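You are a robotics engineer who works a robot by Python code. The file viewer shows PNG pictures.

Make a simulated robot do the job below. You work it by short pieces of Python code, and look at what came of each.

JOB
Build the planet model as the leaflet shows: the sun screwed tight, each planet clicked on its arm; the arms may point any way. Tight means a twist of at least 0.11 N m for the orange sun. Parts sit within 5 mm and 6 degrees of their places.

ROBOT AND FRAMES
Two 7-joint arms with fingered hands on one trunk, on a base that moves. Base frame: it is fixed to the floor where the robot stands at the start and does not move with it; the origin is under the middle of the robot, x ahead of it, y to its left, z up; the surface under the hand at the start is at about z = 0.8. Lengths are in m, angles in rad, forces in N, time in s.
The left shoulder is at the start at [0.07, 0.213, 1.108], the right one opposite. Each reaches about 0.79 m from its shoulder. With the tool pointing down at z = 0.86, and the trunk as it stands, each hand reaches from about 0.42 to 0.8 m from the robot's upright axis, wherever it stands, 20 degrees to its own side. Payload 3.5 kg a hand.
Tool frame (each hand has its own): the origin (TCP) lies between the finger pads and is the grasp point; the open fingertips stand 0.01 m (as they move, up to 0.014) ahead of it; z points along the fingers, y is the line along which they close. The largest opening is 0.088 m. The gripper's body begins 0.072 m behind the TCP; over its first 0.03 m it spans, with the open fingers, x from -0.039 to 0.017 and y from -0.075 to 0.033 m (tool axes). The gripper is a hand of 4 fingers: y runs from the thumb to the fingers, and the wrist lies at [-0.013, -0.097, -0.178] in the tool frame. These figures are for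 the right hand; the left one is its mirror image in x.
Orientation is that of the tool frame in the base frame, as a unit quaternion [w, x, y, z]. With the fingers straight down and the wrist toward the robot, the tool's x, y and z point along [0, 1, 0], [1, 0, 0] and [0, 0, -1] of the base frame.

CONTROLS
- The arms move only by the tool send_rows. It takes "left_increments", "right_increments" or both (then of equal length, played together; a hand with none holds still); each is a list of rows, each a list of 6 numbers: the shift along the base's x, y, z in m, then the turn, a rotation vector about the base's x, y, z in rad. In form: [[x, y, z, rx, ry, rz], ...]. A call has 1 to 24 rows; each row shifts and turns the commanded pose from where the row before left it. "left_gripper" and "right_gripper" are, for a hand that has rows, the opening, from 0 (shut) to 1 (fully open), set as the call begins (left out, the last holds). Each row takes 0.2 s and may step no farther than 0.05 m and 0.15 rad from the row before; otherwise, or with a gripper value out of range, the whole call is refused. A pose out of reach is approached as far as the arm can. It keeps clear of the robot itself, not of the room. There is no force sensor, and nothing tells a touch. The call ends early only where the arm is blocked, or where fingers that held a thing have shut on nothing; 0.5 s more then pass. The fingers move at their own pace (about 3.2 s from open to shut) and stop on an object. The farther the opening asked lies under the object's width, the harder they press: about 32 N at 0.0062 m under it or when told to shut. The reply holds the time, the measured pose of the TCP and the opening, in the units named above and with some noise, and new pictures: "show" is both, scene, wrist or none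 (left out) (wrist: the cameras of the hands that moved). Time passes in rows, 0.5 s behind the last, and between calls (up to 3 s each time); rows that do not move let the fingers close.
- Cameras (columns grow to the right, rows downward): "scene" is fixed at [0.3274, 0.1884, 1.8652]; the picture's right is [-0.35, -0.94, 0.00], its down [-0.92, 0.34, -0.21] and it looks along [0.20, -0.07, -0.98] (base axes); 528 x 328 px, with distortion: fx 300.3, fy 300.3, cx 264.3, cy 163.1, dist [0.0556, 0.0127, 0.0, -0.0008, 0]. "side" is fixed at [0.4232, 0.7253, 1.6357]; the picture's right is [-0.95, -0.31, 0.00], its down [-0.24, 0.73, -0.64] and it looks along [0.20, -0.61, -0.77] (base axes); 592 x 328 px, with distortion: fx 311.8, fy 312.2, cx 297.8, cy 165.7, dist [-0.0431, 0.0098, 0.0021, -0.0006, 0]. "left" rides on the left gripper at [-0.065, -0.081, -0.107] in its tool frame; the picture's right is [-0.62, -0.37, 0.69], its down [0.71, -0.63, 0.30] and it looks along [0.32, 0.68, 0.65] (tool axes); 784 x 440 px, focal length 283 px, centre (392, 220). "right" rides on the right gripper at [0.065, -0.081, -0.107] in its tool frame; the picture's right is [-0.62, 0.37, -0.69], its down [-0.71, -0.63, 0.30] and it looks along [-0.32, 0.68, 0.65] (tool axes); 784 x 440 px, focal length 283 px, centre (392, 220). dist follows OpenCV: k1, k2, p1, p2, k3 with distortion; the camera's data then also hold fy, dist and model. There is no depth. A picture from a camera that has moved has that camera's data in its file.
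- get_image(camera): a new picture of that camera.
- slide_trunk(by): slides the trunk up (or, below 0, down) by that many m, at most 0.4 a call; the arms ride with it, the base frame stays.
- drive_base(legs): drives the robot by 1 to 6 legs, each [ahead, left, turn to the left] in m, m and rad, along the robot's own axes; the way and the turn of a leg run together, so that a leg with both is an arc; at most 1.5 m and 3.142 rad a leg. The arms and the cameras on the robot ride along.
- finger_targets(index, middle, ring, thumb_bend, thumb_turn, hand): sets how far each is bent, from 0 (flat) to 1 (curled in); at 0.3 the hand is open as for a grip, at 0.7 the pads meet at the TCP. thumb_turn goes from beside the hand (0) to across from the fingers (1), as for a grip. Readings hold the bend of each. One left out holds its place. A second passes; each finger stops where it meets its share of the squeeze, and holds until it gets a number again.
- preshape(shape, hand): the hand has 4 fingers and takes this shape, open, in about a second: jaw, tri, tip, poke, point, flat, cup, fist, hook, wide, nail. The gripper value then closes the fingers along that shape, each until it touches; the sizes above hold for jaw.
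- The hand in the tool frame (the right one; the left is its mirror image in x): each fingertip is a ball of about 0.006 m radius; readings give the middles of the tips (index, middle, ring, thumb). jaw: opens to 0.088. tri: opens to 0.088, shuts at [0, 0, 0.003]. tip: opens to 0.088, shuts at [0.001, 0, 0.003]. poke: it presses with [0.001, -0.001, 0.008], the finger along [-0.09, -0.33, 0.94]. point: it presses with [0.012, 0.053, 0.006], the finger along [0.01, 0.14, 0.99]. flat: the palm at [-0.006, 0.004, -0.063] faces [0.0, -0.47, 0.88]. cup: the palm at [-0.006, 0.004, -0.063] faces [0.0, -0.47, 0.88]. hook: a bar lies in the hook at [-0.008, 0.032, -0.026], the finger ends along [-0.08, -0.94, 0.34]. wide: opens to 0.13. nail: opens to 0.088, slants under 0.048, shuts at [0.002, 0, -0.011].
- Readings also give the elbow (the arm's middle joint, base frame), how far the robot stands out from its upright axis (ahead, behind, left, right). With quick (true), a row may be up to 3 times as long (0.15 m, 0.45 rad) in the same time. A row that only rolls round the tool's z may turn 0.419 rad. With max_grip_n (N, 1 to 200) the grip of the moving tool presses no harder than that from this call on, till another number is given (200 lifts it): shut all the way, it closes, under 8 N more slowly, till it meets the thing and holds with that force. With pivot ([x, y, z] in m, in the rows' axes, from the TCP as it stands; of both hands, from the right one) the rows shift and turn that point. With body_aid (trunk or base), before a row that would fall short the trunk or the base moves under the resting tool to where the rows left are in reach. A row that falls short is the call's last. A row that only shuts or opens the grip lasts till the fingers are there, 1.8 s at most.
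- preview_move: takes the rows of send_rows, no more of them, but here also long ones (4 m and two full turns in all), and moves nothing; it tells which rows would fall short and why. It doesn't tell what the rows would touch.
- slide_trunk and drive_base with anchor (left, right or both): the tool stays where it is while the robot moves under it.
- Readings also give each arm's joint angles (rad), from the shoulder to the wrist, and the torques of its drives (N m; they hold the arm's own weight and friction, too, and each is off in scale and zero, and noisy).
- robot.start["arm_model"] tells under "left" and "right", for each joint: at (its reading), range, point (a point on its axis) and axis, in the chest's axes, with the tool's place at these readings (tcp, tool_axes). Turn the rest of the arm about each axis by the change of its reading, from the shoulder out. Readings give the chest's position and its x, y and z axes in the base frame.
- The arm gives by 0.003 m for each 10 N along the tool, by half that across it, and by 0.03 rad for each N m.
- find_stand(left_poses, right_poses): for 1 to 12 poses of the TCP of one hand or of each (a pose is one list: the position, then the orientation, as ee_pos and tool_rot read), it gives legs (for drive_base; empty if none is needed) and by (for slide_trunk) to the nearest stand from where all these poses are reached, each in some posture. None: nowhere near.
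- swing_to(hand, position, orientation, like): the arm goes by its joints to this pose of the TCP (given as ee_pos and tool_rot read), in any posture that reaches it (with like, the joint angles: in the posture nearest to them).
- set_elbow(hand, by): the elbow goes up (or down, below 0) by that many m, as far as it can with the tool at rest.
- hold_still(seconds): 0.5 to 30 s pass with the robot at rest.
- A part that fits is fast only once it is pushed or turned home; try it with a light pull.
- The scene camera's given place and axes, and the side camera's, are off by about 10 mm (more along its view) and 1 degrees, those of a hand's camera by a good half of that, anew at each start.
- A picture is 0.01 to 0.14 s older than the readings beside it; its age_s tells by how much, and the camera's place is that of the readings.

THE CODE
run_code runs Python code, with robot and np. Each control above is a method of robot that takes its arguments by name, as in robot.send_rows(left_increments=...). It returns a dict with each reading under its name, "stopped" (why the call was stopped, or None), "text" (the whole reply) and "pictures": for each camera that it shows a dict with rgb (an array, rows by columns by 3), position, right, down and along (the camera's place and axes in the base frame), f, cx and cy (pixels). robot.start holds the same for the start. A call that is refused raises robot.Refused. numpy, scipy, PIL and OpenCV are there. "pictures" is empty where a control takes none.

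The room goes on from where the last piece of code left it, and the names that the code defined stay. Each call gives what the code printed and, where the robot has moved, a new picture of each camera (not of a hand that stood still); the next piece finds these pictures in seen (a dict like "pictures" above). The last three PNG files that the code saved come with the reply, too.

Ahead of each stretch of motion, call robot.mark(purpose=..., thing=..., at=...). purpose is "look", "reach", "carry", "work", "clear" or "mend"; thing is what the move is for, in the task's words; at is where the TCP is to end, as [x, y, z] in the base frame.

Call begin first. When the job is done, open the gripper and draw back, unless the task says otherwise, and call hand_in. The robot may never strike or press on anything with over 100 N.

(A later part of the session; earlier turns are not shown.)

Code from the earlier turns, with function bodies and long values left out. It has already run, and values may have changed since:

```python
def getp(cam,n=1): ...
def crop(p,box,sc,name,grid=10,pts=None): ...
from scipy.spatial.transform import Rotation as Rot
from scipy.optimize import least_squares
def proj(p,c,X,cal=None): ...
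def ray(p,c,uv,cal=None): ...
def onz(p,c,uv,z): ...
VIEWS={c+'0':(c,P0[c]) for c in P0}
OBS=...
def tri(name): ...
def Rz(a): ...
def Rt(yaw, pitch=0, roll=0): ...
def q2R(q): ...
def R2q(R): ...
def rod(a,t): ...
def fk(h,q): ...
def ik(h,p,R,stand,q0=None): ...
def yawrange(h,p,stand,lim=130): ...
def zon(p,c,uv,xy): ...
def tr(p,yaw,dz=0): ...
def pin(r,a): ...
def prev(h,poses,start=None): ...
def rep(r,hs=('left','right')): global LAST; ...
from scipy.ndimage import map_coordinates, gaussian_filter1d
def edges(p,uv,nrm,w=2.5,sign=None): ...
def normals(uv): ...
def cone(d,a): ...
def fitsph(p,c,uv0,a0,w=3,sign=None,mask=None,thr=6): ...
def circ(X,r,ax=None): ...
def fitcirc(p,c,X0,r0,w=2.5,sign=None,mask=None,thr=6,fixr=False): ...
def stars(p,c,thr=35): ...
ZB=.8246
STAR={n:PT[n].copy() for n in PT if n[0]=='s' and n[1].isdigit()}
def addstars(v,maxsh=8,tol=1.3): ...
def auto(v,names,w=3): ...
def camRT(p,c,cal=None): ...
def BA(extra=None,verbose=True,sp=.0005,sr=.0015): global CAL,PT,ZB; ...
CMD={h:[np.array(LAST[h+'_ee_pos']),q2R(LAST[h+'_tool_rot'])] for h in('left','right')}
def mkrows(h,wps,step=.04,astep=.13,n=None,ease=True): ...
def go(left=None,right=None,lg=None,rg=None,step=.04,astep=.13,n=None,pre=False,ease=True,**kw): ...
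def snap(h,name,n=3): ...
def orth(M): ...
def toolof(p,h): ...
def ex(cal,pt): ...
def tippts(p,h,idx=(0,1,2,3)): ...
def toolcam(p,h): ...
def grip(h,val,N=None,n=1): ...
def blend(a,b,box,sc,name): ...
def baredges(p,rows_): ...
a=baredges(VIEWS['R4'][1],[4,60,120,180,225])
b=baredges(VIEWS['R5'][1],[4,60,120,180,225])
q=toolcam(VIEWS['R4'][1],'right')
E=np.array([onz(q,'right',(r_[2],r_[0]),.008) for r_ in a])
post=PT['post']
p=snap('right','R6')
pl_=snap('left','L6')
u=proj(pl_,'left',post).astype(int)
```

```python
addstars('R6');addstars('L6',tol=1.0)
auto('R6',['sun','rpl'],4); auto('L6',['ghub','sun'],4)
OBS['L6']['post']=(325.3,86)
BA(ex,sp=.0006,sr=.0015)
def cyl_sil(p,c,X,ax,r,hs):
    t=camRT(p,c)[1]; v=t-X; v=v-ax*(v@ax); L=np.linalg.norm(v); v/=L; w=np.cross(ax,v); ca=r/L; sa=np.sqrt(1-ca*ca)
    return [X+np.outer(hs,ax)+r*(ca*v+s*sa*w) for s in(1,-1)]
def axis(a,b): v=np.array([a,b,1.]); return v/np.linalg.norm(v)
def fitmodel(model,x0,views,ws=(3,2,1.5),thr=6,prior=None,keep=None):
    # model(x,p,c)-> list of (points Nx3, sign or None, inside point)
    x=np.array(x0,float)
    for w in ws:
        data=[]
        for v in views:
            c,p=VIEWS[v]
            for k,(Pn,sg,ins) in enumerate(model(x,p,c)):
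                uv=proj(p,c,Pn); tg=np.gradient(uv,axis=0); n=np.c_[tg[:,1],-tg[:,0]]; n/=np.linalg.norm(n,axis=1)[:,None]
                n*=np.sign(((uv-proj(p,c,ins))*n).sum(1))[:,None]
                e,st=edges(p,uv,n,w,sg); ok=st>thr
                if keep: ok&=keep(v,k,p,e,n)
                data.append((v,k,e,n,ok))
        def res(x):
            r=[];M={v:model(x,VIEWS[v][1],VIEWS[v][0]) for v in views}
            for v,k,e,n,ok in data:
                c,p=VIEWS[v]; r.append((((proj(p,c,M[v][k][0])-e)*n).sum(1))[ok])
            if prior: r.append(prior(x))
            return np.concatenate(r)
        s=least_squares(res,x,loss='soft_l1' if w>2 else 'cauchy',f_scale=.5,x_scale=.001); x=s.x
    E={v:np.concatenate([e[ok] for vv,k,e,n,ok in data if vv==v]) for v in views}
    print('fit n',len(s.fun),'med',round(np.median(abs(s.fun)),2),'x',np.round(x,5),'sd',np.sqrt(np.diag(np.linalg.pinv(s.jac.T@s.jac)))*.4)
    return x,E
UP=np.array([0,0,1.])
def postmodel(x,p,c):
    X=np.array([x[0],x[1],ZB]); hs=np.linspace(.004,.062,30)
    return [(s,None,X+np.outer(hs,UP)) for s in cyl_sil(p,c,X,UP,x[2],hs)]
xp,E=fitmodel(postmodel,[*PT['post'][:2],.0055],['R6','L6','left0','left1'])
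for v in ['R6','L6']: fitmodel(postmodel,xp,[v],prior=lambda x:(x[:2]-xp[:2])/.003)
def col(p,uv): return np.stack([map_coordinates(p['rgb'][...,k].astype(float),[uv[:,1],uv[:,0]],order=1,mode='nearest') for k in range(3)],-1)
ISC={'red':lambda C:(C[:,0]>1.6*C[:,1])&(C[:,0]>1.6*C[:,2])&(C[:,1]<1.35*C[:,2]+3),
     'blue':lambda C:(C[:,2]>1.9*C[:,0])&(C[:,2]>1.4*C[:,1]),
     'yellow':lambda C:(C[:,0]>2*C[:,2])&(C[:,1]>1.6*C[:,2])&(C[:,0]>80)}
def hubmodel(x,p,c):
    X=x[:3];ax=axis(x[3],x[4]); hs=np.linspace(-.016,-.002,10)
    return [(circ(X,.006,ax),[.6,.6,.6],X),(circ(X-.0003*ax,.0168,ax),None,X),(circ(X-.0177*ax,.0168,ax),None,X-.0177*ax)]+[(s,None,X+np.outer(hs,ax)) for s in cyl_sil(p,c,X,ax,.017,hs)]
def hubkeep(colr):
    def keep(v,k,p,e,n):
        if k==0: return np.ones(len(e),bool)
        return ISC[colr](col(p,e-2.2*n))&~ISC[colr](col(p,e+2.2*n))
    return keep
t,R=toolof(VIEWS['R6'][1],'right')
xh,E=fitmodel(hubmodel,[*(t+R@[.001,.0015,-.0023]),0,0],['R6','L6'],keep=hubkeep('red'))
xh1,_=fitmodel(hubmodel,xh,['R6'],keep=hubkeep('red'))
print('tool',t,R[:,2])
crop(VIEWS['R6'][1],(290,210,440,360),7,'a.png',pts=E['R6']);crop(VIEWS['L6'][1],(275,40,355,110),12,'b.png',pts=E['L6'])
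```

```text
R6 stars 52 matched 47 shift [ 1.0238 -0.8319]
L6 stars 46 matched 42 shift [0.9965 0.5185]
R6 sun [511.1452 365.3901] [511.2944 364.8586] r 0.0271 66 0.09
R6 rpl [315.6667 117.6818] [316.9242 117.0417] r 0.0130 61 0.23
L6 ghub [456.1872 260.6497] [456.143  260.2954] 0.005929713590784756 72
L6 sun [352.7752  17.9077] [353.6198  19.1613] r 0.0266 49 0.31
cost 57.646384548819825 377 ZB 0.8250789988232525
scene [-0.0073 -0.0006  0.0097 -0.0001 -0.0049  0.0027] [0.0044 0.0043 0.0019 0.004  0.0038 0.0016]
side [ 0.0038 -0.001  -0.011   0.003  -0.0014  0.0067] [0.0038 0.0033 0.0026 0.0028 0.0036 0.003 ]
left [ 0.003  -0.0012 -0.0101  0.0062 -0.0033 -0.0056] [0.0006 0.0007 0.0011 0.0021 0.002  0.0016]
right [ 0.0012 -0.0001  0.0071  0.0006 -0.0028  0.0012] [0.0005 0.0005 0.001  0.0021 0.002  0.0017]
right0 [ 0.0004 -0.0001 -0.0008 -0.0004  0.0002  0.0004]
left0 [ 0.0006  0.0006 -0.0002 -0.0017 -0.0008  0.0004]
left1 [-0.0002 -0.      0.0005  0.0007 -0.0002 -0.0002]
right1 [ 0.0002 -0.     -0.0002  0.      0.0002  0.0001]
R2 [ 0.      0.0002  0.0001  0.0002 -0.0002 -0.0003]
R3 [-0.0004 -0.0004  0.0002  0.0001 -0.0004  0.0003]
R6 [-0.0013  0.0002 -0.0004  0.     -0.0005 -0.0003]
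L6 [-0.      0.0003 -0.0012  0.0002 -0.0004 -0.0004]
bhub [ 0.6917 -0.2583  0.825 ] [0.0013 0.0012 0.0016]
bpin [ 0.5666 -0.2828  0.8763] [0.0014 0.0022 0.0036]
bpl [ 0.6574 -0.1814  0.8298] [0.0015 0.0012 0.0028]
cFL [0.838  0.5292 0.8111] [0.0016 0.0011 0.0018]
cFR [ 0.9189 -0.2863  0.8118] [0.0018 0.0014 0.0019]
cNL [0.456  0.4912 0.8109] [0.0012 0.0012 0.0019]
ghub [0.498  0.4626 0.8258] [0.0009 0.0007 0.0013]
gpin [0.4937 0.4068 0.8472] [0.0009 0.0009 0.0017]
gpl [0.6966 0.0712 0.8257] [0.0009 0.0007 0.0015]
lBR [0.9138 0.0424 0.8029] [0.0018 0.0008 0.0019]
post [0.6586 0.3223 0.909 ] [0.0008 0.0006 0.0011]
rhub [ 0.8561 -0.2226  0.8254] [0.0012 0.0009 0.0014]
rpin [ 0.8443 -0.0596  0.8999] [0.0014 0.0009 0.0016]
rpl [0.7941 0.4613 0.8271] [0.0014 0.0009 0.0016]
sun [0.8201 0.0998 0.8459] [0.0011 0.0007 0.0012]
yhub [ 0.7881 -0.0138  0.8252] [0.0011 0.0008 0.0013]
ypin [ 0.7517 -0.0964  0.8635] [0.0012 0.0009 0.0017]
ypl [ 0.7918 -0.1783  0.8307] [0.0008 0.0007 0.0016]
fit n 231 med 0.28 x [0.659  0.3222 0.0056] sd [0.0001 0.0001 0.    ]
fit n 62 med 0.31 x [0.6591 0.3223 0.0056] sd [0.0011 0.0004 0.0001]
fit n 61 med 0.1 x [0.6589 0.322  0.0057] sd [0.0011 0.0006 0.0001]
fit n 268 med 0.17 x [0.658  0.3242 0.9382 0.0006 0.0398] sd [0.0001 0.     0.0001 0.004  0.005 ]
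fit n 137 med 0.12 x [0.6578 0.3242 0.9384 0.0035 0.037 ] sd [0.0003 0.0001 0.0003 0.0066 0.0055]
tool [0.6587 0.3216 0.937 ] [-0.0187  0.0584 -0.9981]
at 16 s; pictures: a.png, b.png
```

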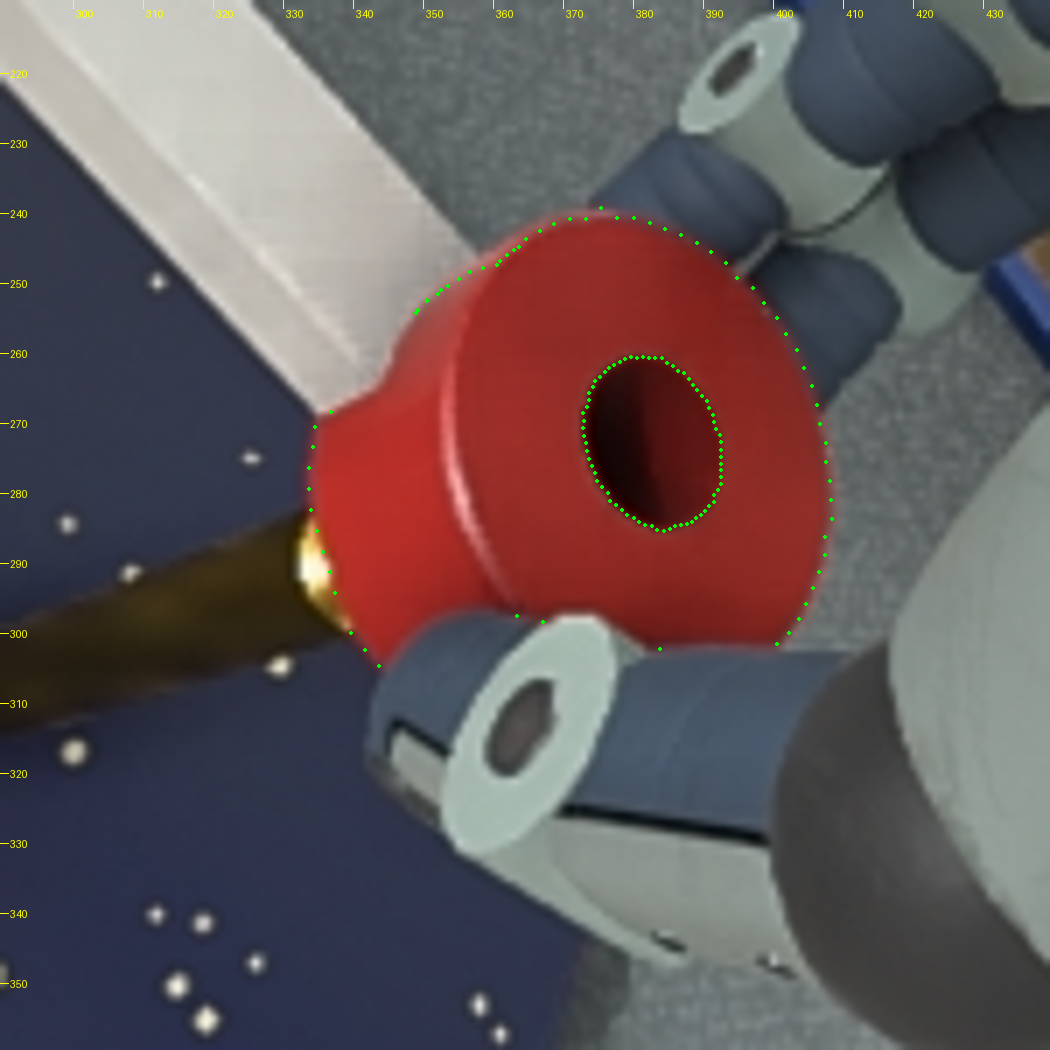

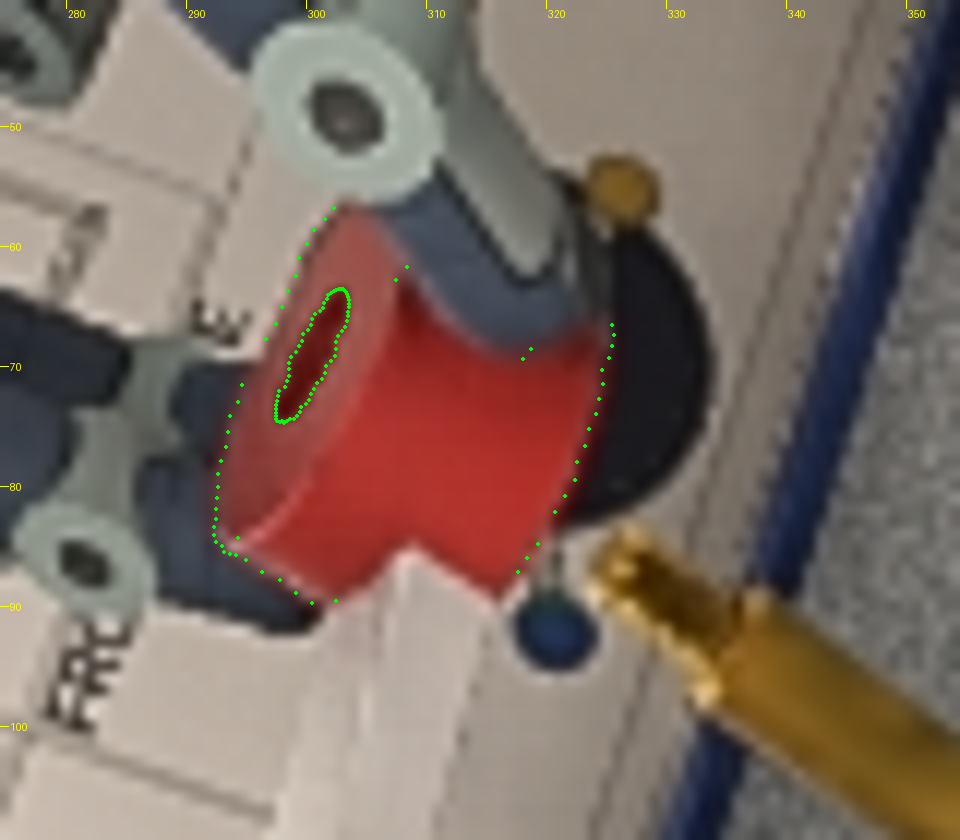

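```python
VIEWS['side6']=('side',getp('side',3));VIEWS['scene6']=('scene',getp('scene',3))
def pinpos(xh,ang,L,H):
    ax=axis(xh[3],xh[4]); d=np.array([np.cos(np.radians(ang)),np.sin(np.radians(ang)),0]); d-=ax*(d@ax); d/=np.linalg.norm(d)
    return xh[:3]+L*d+np.outer(H,ax)
X=pinpos(xh,101.3,.1634,[.0745,.04,-.01])
for v,nm in [('L6','a.png'),('side6','b.png'),('scene6','c.png')]:
    c,p=VIEWS[v]; uv=proj(p,c,X); u=uv[1].astype(int); w=70 if c=='left' else 30
    crop(p,(u[0]-w,u[1]-w//2,u[0]+w,u[1]+w//2+8),420//w,nm,pts=uv); print(v,uv)
```

```text
L6 [[148.6908 198.8194]
 [205.8759 213.2509]
 [270.3797 229.5293]]
side6 [[242.9138 250.4816]
 [245.318  256.5242]
 [248.4912 264.4893]]
scene6 [[133.7735 166.8313]
 [139.2739 168.9589]
 [146.528  171.7687]]
at 16 s; pictures: a.png, b.png, c.png
```

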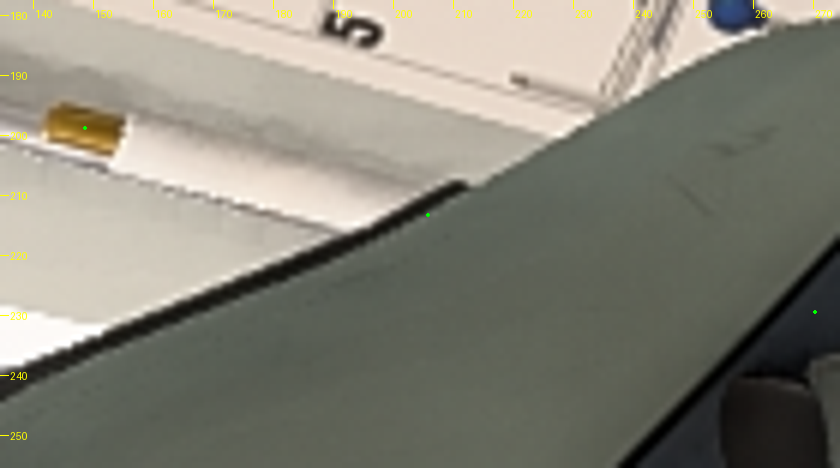

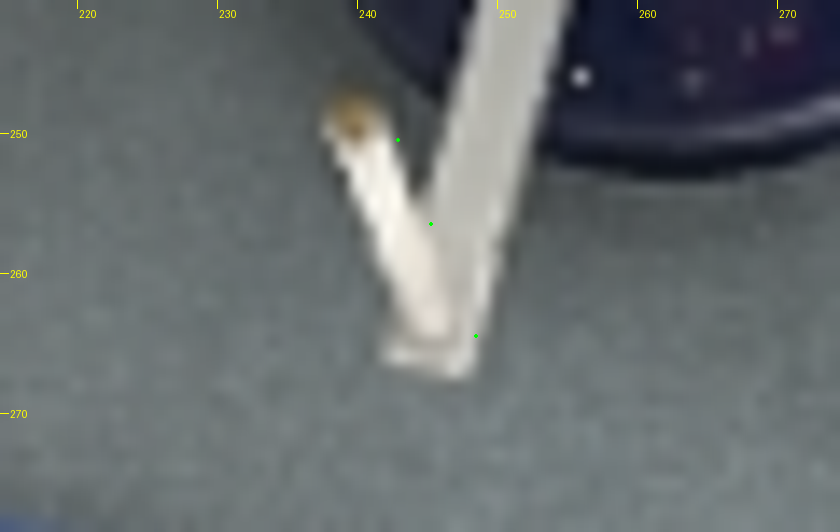

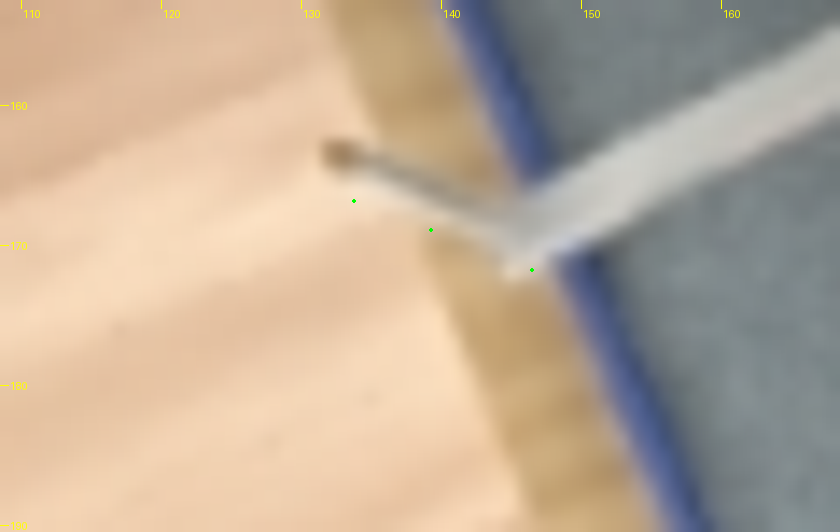

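```python
POST=xp[:2].copy()
def corr_pose(h,X,ax,tgt,gain=1.):
    rv=np.cross(ax,UP)*gain; dR=Rot.from_rotvec(rv).as_matrix()
    return np.array(tgt)+dR@(CMD[h][0]-X), dR@CMD[h][1]
w1=corr_pose('right',xh[:3],axis(*xh[3:]),[*POST,.932]); w2=(w1[0]-[0,0,.014],w1[1])
r=go(right=[w1,w2],step=.006,astep=.025,ease=False)
def locate(v,tol=1.2,prn=True):
    c,p=VIEWS[v]; p['corr']=np.zeros(6); n=addstars(v,tol=tol)
    o=OBS.pop(v); ns=[k for k in o if k in STAR]
    if len(ns)<5: print('few stars');return
    X=np.array([STAR[k] for k in ns]);U=np.array([o[k] for k in ns])
    def f(x):
        p['corr']=x.copy(); return np.r_[((proj(p,c,X)-U)/.35).ravel(),x/np.array([.001]*3+[.001]*3)]
    s=least_squares(f,np.zeros(6),x_scale=.001,loss='soft_l1'); f(s.x); p['stars']=o; print('  corr',s.x,'med',np.median(abs(s.fun))*.35)
p=snap('right','R7'); pl_=snap('left','L7'); locate('R7');locate('L7',1.)
xh,E=fitmodel(hubmodel,[*POST,.918,0,0],['R7','L7'],keep=hubkeep('red'))
crop(VIEWS['R7'][1],(290,210,440,360),7,'a.png',pts=E['R7']);crop(VIEWS['L7'][1],(275,40,385,130),9,'b.png',pts=E['L7'])
```

```text
rows 4
t 17.7 stopped None base [0.1617, 0.1412, 0.084] chest [0.1657, 0.1407, 1.1079]
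right [0.6596, 0.3186, 0.9163] yaw 14.54 z [-0.0162  0.0934 -0.9955] open 0.0246 tri [0.59, 0.6, 1.0, 0.56, 1.0]
   tips [[0.007, 0.018, 0.003], [-0.0068, 0.0167, 0.0028], [-0.0213, -0.004, -0.0548], [-0.0003, -0.0208, 0.0019]]
   q [2.197, -0.281, 0.953, 1.494, 0.782, 0.007, 0.141] tau [12.75, 5.49, 2.97, -4.25, -0.13, 0.5, 0.03] elbow [0.4752, 0.056, 1.2586]
   err right [-0.4661 -0.7859 -1.4155] [-0.0037  0.0022 -0.0078]
R7 stars 46 matched 44 shift [ 3.4056 -0.9026]
  corr [-0.0023  0.0005 -0.0003 -0.0003 -0.      0.0015] med 0.05118227131035269
L7 stars 45 matched 41 shift [0.5172 0.2079]
  corr [-0.      0.0004 -0.0019 -0.0001 -0.0003 -0.0003] med 0.06401904551972848
fit n 270 med 0.13 x [ 0.6593  0.3215  0.9192  0.0047 -0.0136] sd [0.0001 0.     0.0001 0.0041 0.0054]
at 18 s; pictures: scene, right, side, a.png, b.png
```

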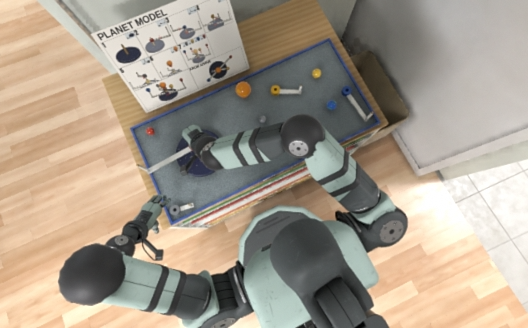

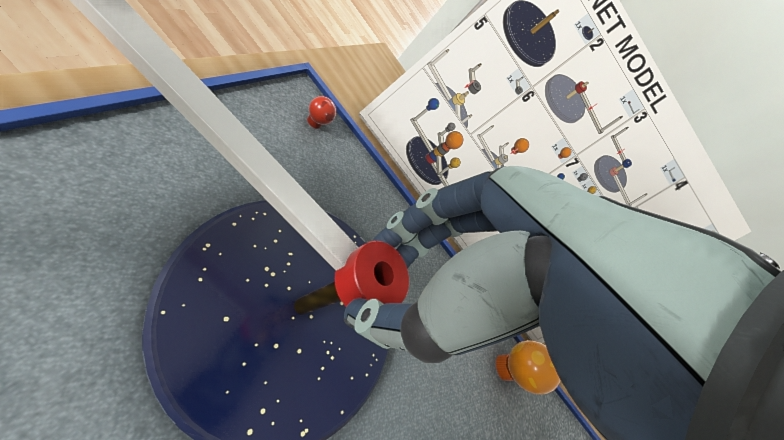

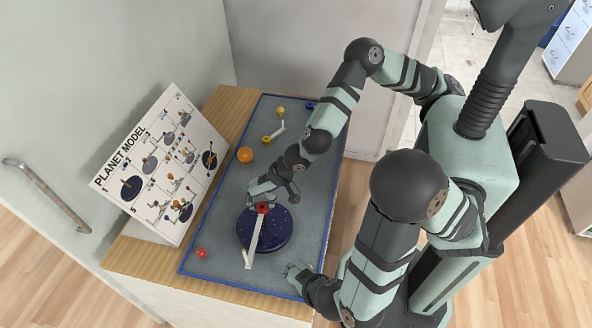

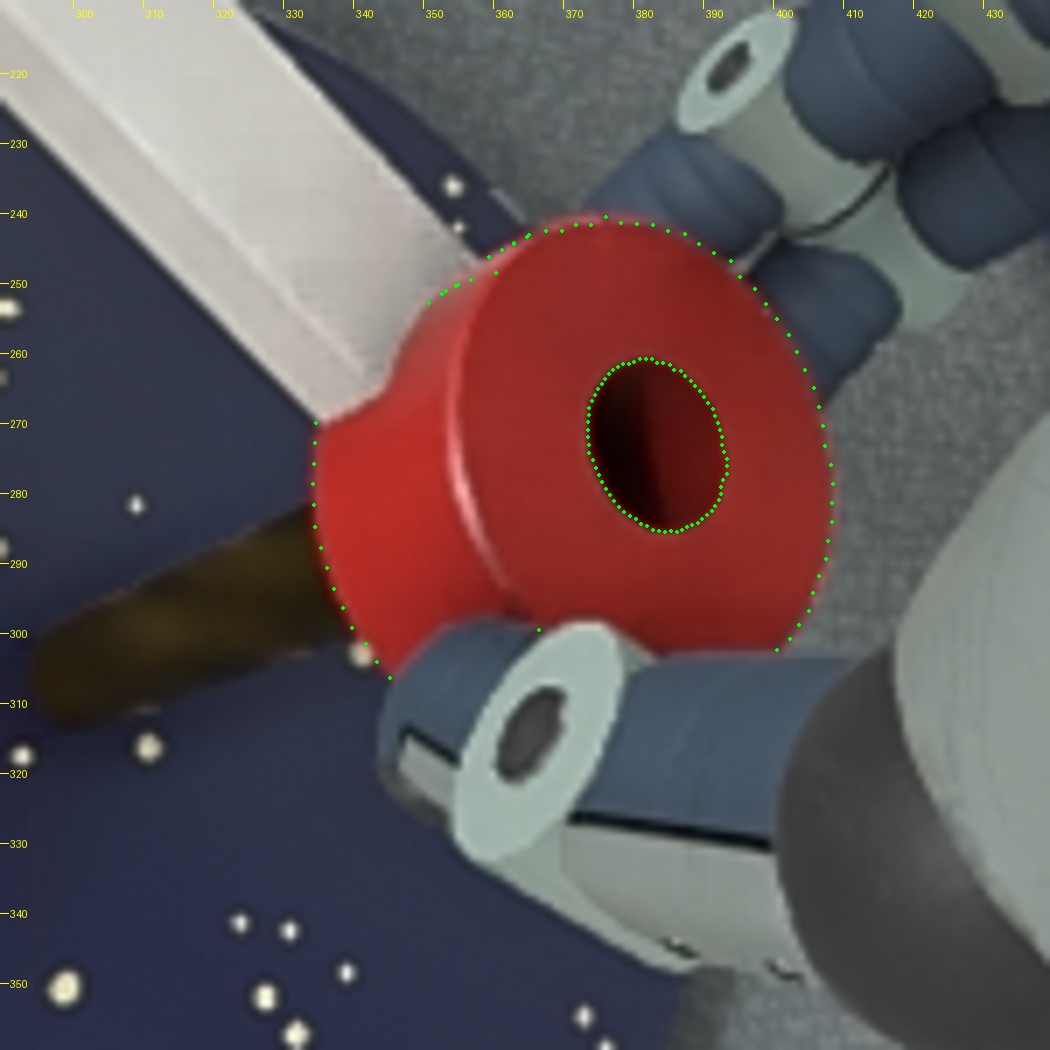

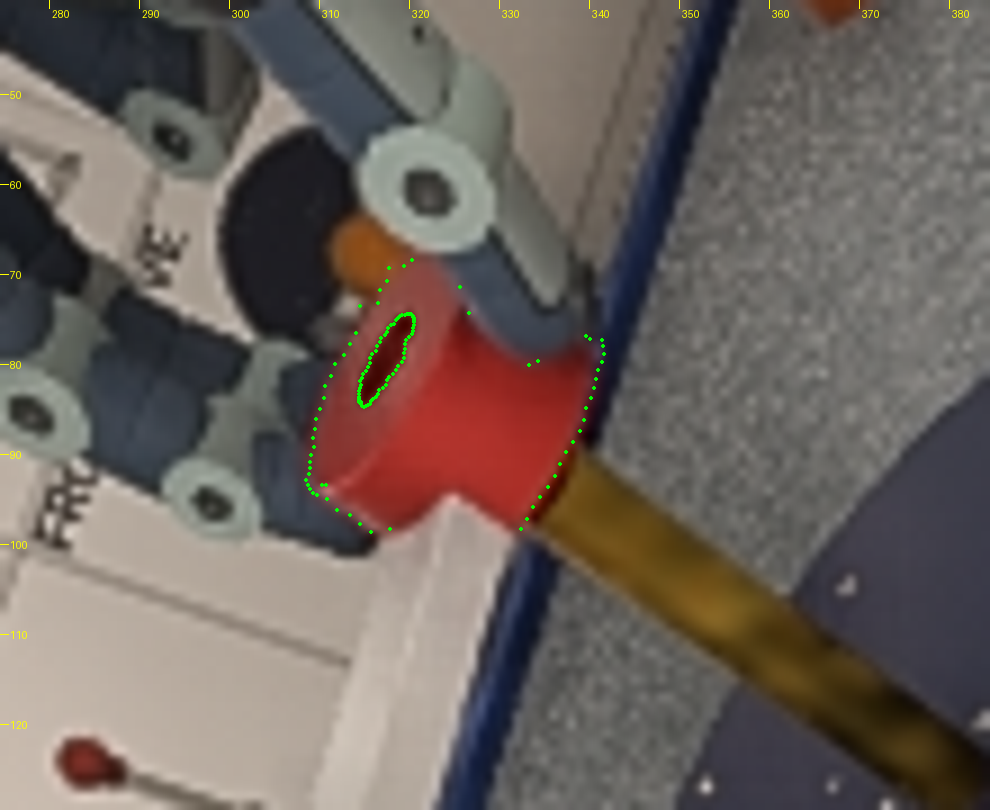

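```python
CNT=[7]
def look(hs=('right','left')):
    CNT[0]+=1; vs=[]
    for h in hs:
        v=h[0].upper()+str(CNT[0]); snap(h,v); locate(v,1.2 if h=='right' else 1.); vs.append(v)
    return vs
def mv(h,d,**kw): return go(**{h:[(CMD[h][0]+np.array(d),CMD[h][1])]},**kw)
def show(v,X,w,name,pts=None,sc=None):
    c,p=VIEWS[v]; u=proj(p,c,np.array(X)).astype(int); crop(p,(u[0]-w,u[1]-w,u[0]+w,u[1]+w),sc or 450//w,name,pts=pts,grid=10 if w<90 else 20)
c0=CMD['right'][0];R_=CMD['right'][1]
r=go(right=[(c0+[-.0002,.0005,-.002],R_),(c0+[-.0002,.0005,-.010],R_)],step=.0025,ease=False)
vs=look(); xh,E=fitmodel(hubmodel,[*POST,.9092,0,0],vs,keep=hubkeep('red'))
show(vs[0],xh[:3],75,'a.png',E[vs[0]]);show(vs[1],xh[:3],55,'b.png',E[vs[1]])
```

```text
rows 5
t 19.1 stopped None base [0.1618, 0.1412, 0.084] chest [0.166, 0.1408, 1.1079]
right [0.6591, 0.3189, 0.9078] yaw 14.54 z [-0.0162  0.0934 -0.9955] open 0.0247 tri [0.58, 0.6, 1.0, 0.56, 1.0]
   tips [[0.007, 0.018, 0.003], [-0.0068, 0.0167, 0.0028], [-0.0213, -0.004, -0.0548], [-0.0003, -0.0208, 0.0019]]
   q [2.18, -0.291, 0.942, 1.494, 0.775, 0.028, 0.148] tau [11.58, 4.81, 2.78, -2.89, -0.19, 0.14, 0.08] elbow [0.4781, 0.0589, 1.2507]
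   err right [-0.7661 -0.9859  0.0845] [-0.0037  0.0022 -0.0078]
R8 stars 49 matched 45 shift [1.4824 0.264 ]
  corr [-0.001  -0.      0.0002 -0.      0.0001  0.0004] med 0.04987999209544114
L8 stars 43 matched 41 shift [0.7348 0.1096]
  corr [-0.0004  0.0005 -0.0016  0.     -0.0001 -0.0001] med 0.0849178095938896
fit n 256 med 0.28 x [ 0.659   0.3223  0.9102 -0.004   0.001 ] sd [0.0001 0.     0.0001 0.0046 0.0058]
at 19 s; pictures: scene, right, side, a.png, b.png
```

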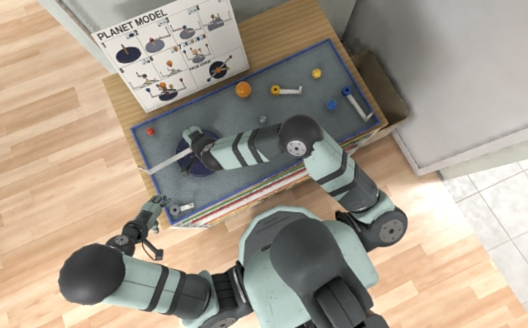

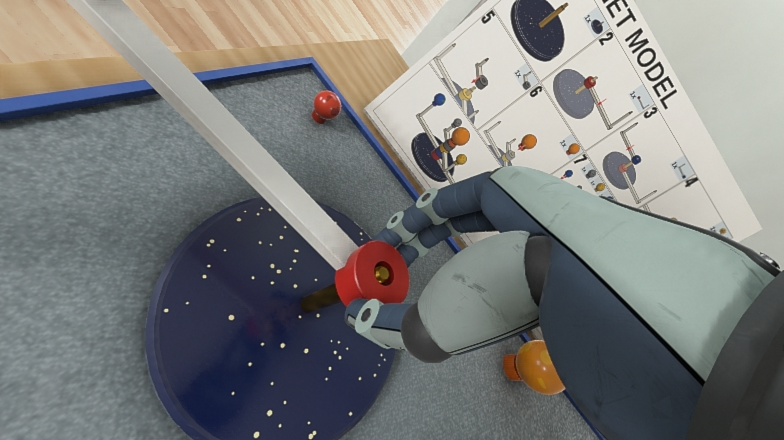

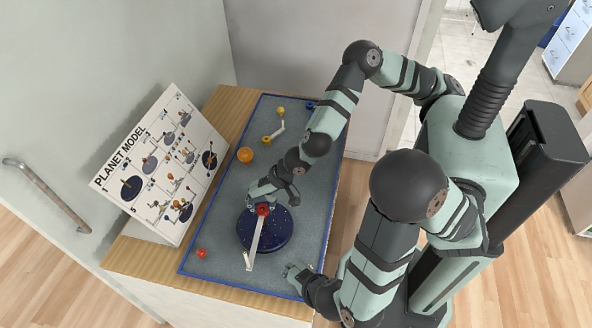

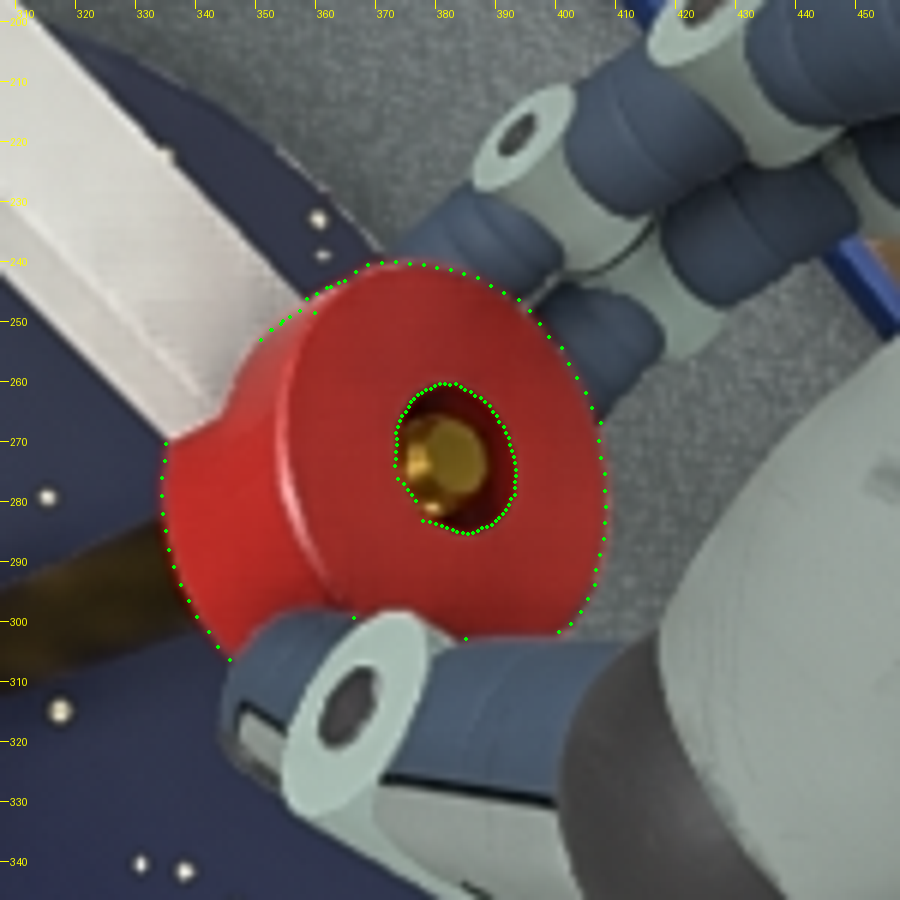

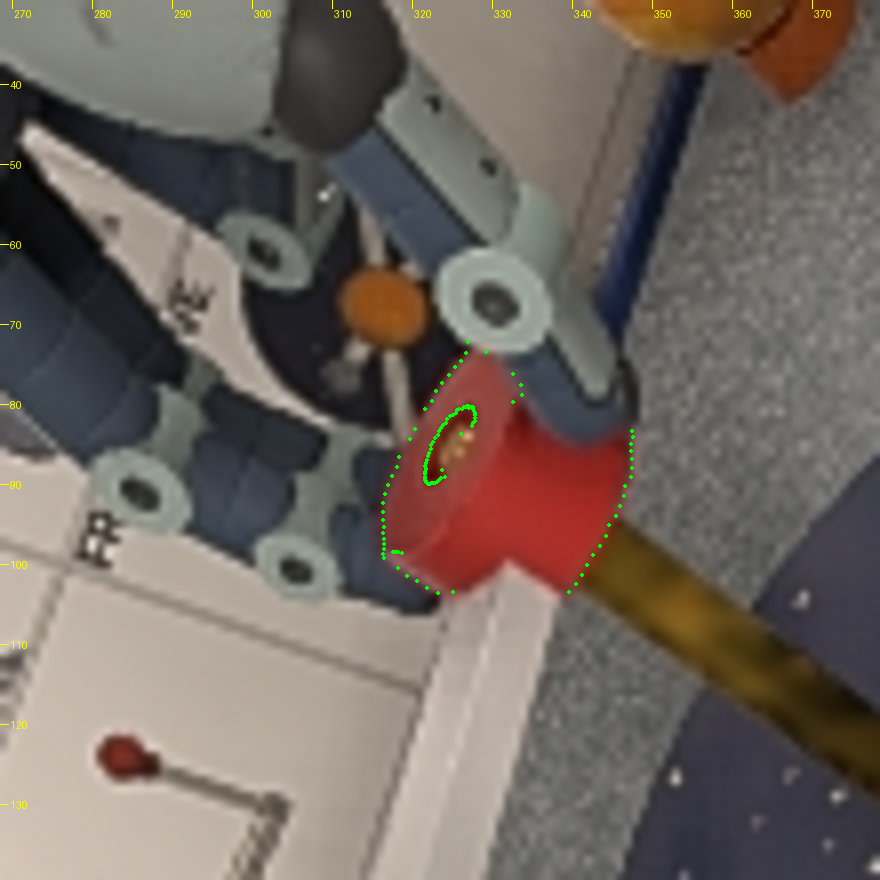

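```python
r=mv('right',[0,0,-.053],step=.008)
vs=look(); 
def hubkeep2(colr):
    k0=hubkeep(colr); return lambda v,k,p,e,n: np.zeros(len(e),bool) if k==0 else k0(v,k,p,e,n)
xh,E=fitmodel(hubmodel,[*POST,.857,0,0],vs,keep=hubkeep2('red'))
TOP=np.array([*POST,.909])
show(vs[0],[*POST,.885],110,'a.png',list(E[vs[0]])+list(proj(VIEWS[vs[0]][1],'right',circ(TOP,.0035))[::6]));show(vs[1],[*POST,.885],64,'b.png',list(E[vs[1]])+[proj(VIEWS[vs[1]][1],'left',TOP)])
```

```text
rows 9
t 21.2 stopped None base [0.1617, 0.1412, 0.084] chest [0.1656, 0.1406, 1.1078]
right [0.6603, 0.3205, 0.8541] yaw 14.70 z [-0.0179  0.0945 -0.9954] open 0.0247 tri [0.59, 0.6, 1.0, 0.56, 1.0]
   tips [[0.007, 0.018, 0.003], [-0.0068, 0.0167, 0.0028], [-0.0213, -0.004, -0.0548], [0.0006, -0.0215, 0.0017]]
   q [1.983, -0.278, 0.976, 1.442, 0.838, 0.18, 0.063] tau [13.81, 3.02, 3.66, -3.56, -0.28, 0.7, 0.04] elbow [0.502, 0.0595, 1.2026]
   err right [ 0.4339  0.6141 -0.6155] [-0.0025  0.0037 -0.005 ]
R9 stars 33 matched 25 shift [3.229  0.0489]
  corr [-0.0016  0.0001  0.      0.0003 -0.0004  0.    ] med 0.07461604218721618
L9 stars 38 matched 32 shift [0.4833 0.4168]
  corr [-0.0007  0.0006 -0.0019  0.0002 -0.0001  0.0002] med 0.07981892587353201
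fit n 102 med 0.24 x [ 0.6585  0.3229  0.8575 -0.0355  0.0428] sd [0.0002 0.0001 0.0002 0.0106 0.011 ]
at 21 s; pictures: scene, right, side, a.png, b.png
```

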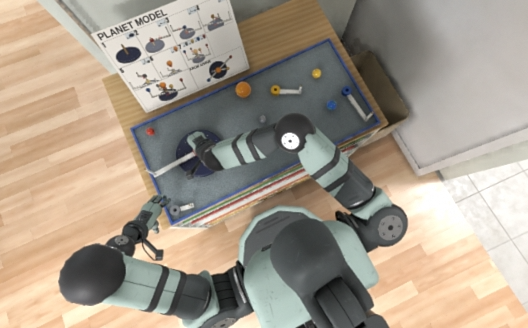

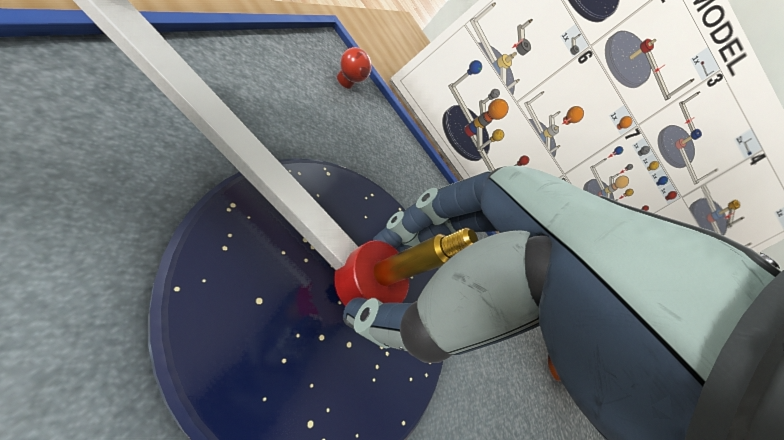

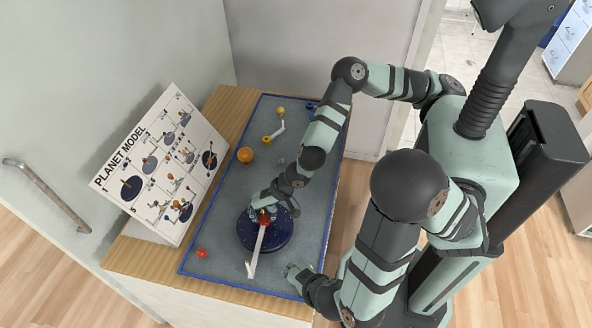

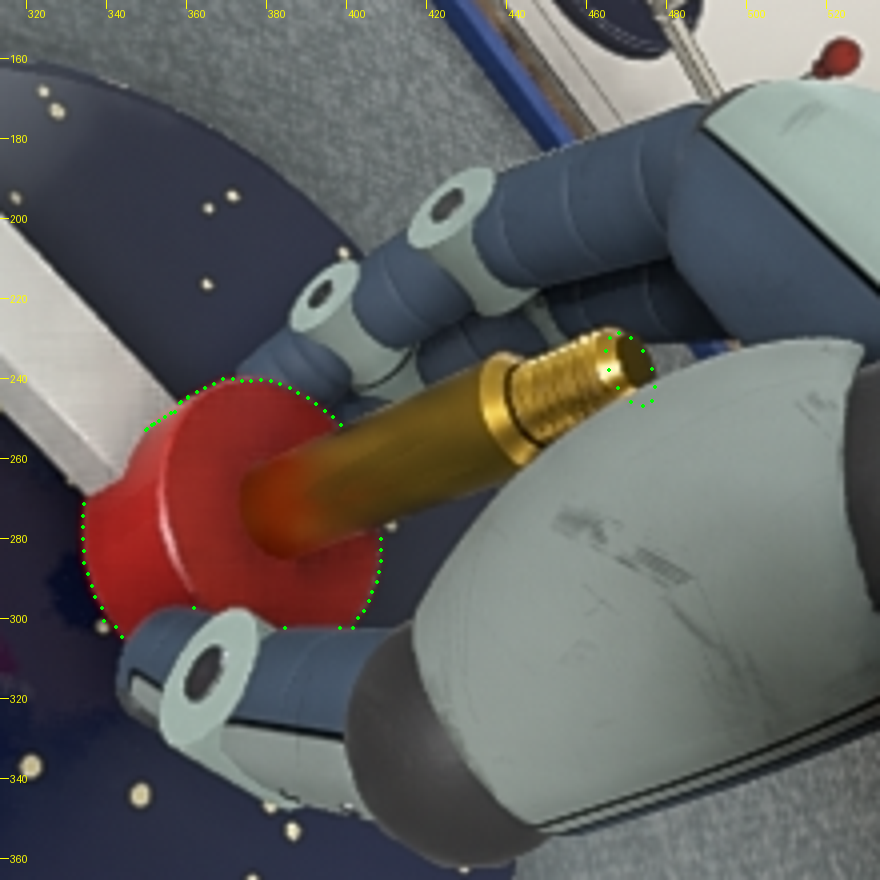

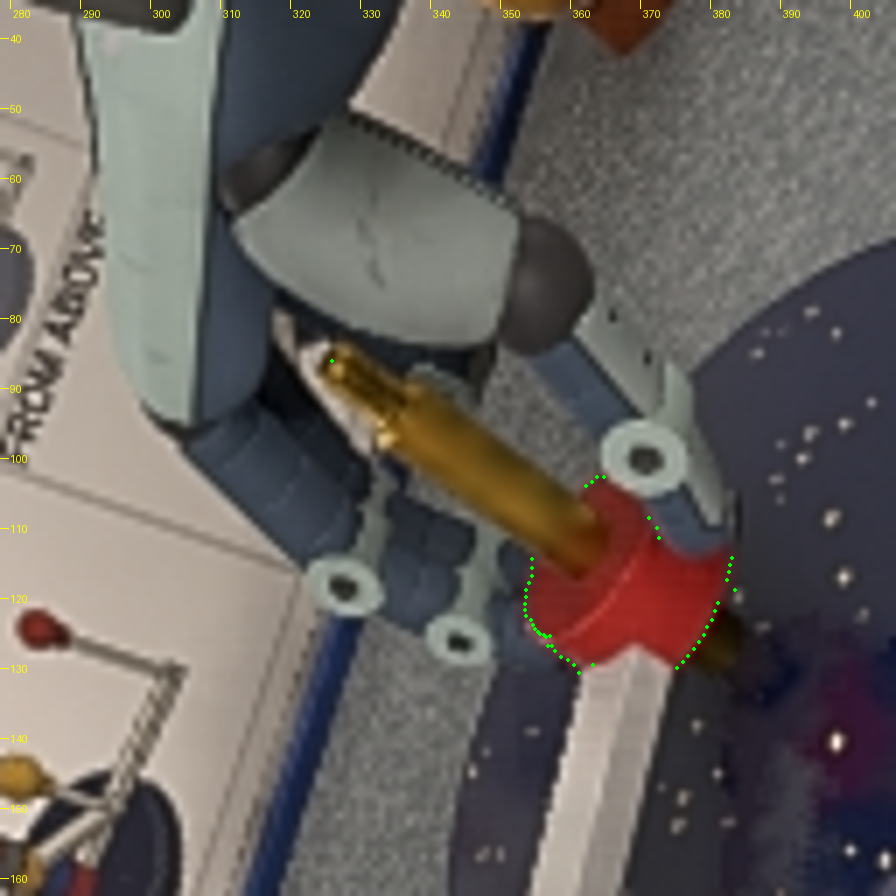

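```python
r=mv('right',[0,-.0004,-.012],step=.004,ease=False)
vs=look(); 
xh,E=fitmodel(hubmodel,[*POST,.8455,0,0],vs,keep=hubkeep2('red'))
show(vs[0],[*POST,.885],110,'a.png',list(E[vs[0]])+list(proj(VIEWS[vs[0]][1],'right',circ(TOP,.0035))[::6]));show(vs[1],[*POST,.875],64,'b.png',list(E[vs[1]])+[proj(VIEWS[vs[1]][1],'left',TOP)])
crop(VIEWS[vs[0]][1],(420,0,784,260),4,'c.png',grid=0)
```

```text
rows 4
t 22.4 stopped None base [0.1617, 0.1413, 0.084] chest [0.1656, 0.1408, 1.1078]
right [0.66, 0.3197, 0.8415] yaw 14.54 z [-0.0162  0.0934 -0.9955] open 0.0247 tri [0.58, 0.6, 1.0, 0.56, 1.0]
   tips [[0.007, 0.018, 0.003], [-0.0068, 0.0167, 0.0028], [-0.0213, -0.004, -0.0548], [0.0006, -0.0215, 0.0017]]
   q [1.955, -0.286, 0.955, 1.433, 0.822, 0.201, 0.061] tau [13.92, 3.28, 3.66, -3.32, -0.08, 0.44, 0.04] elbow [0.5031, 0.0602, 1.1955]
   err right [ 0.1339  0.2141 -1.2155] [-0.0037  0.0022 -0.0078]
R10 stars 33 matched 27 shift [ 2.2811 -1.1252]
  corr [-0.0011  0.0006 -0.0002 -0.0001  0.      0.0024] med 0.07870443588682008
L10 stars 32 matched 29 shift [0.6835 0.2484]
  corr [-0.0005  0.0006 -0.002   0.0001 -0.0002  0.    ] med 0.06955290009102555
fit n 100 med 0.2 x [ 0.6588  0.3225  0.8445 -0.0176  0.0349] sd [0.0002 0.0001 0.0002 0.0126 0.0099]
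at 23 s; pictures: scene, right, side, a.png, b.png, c.png
```

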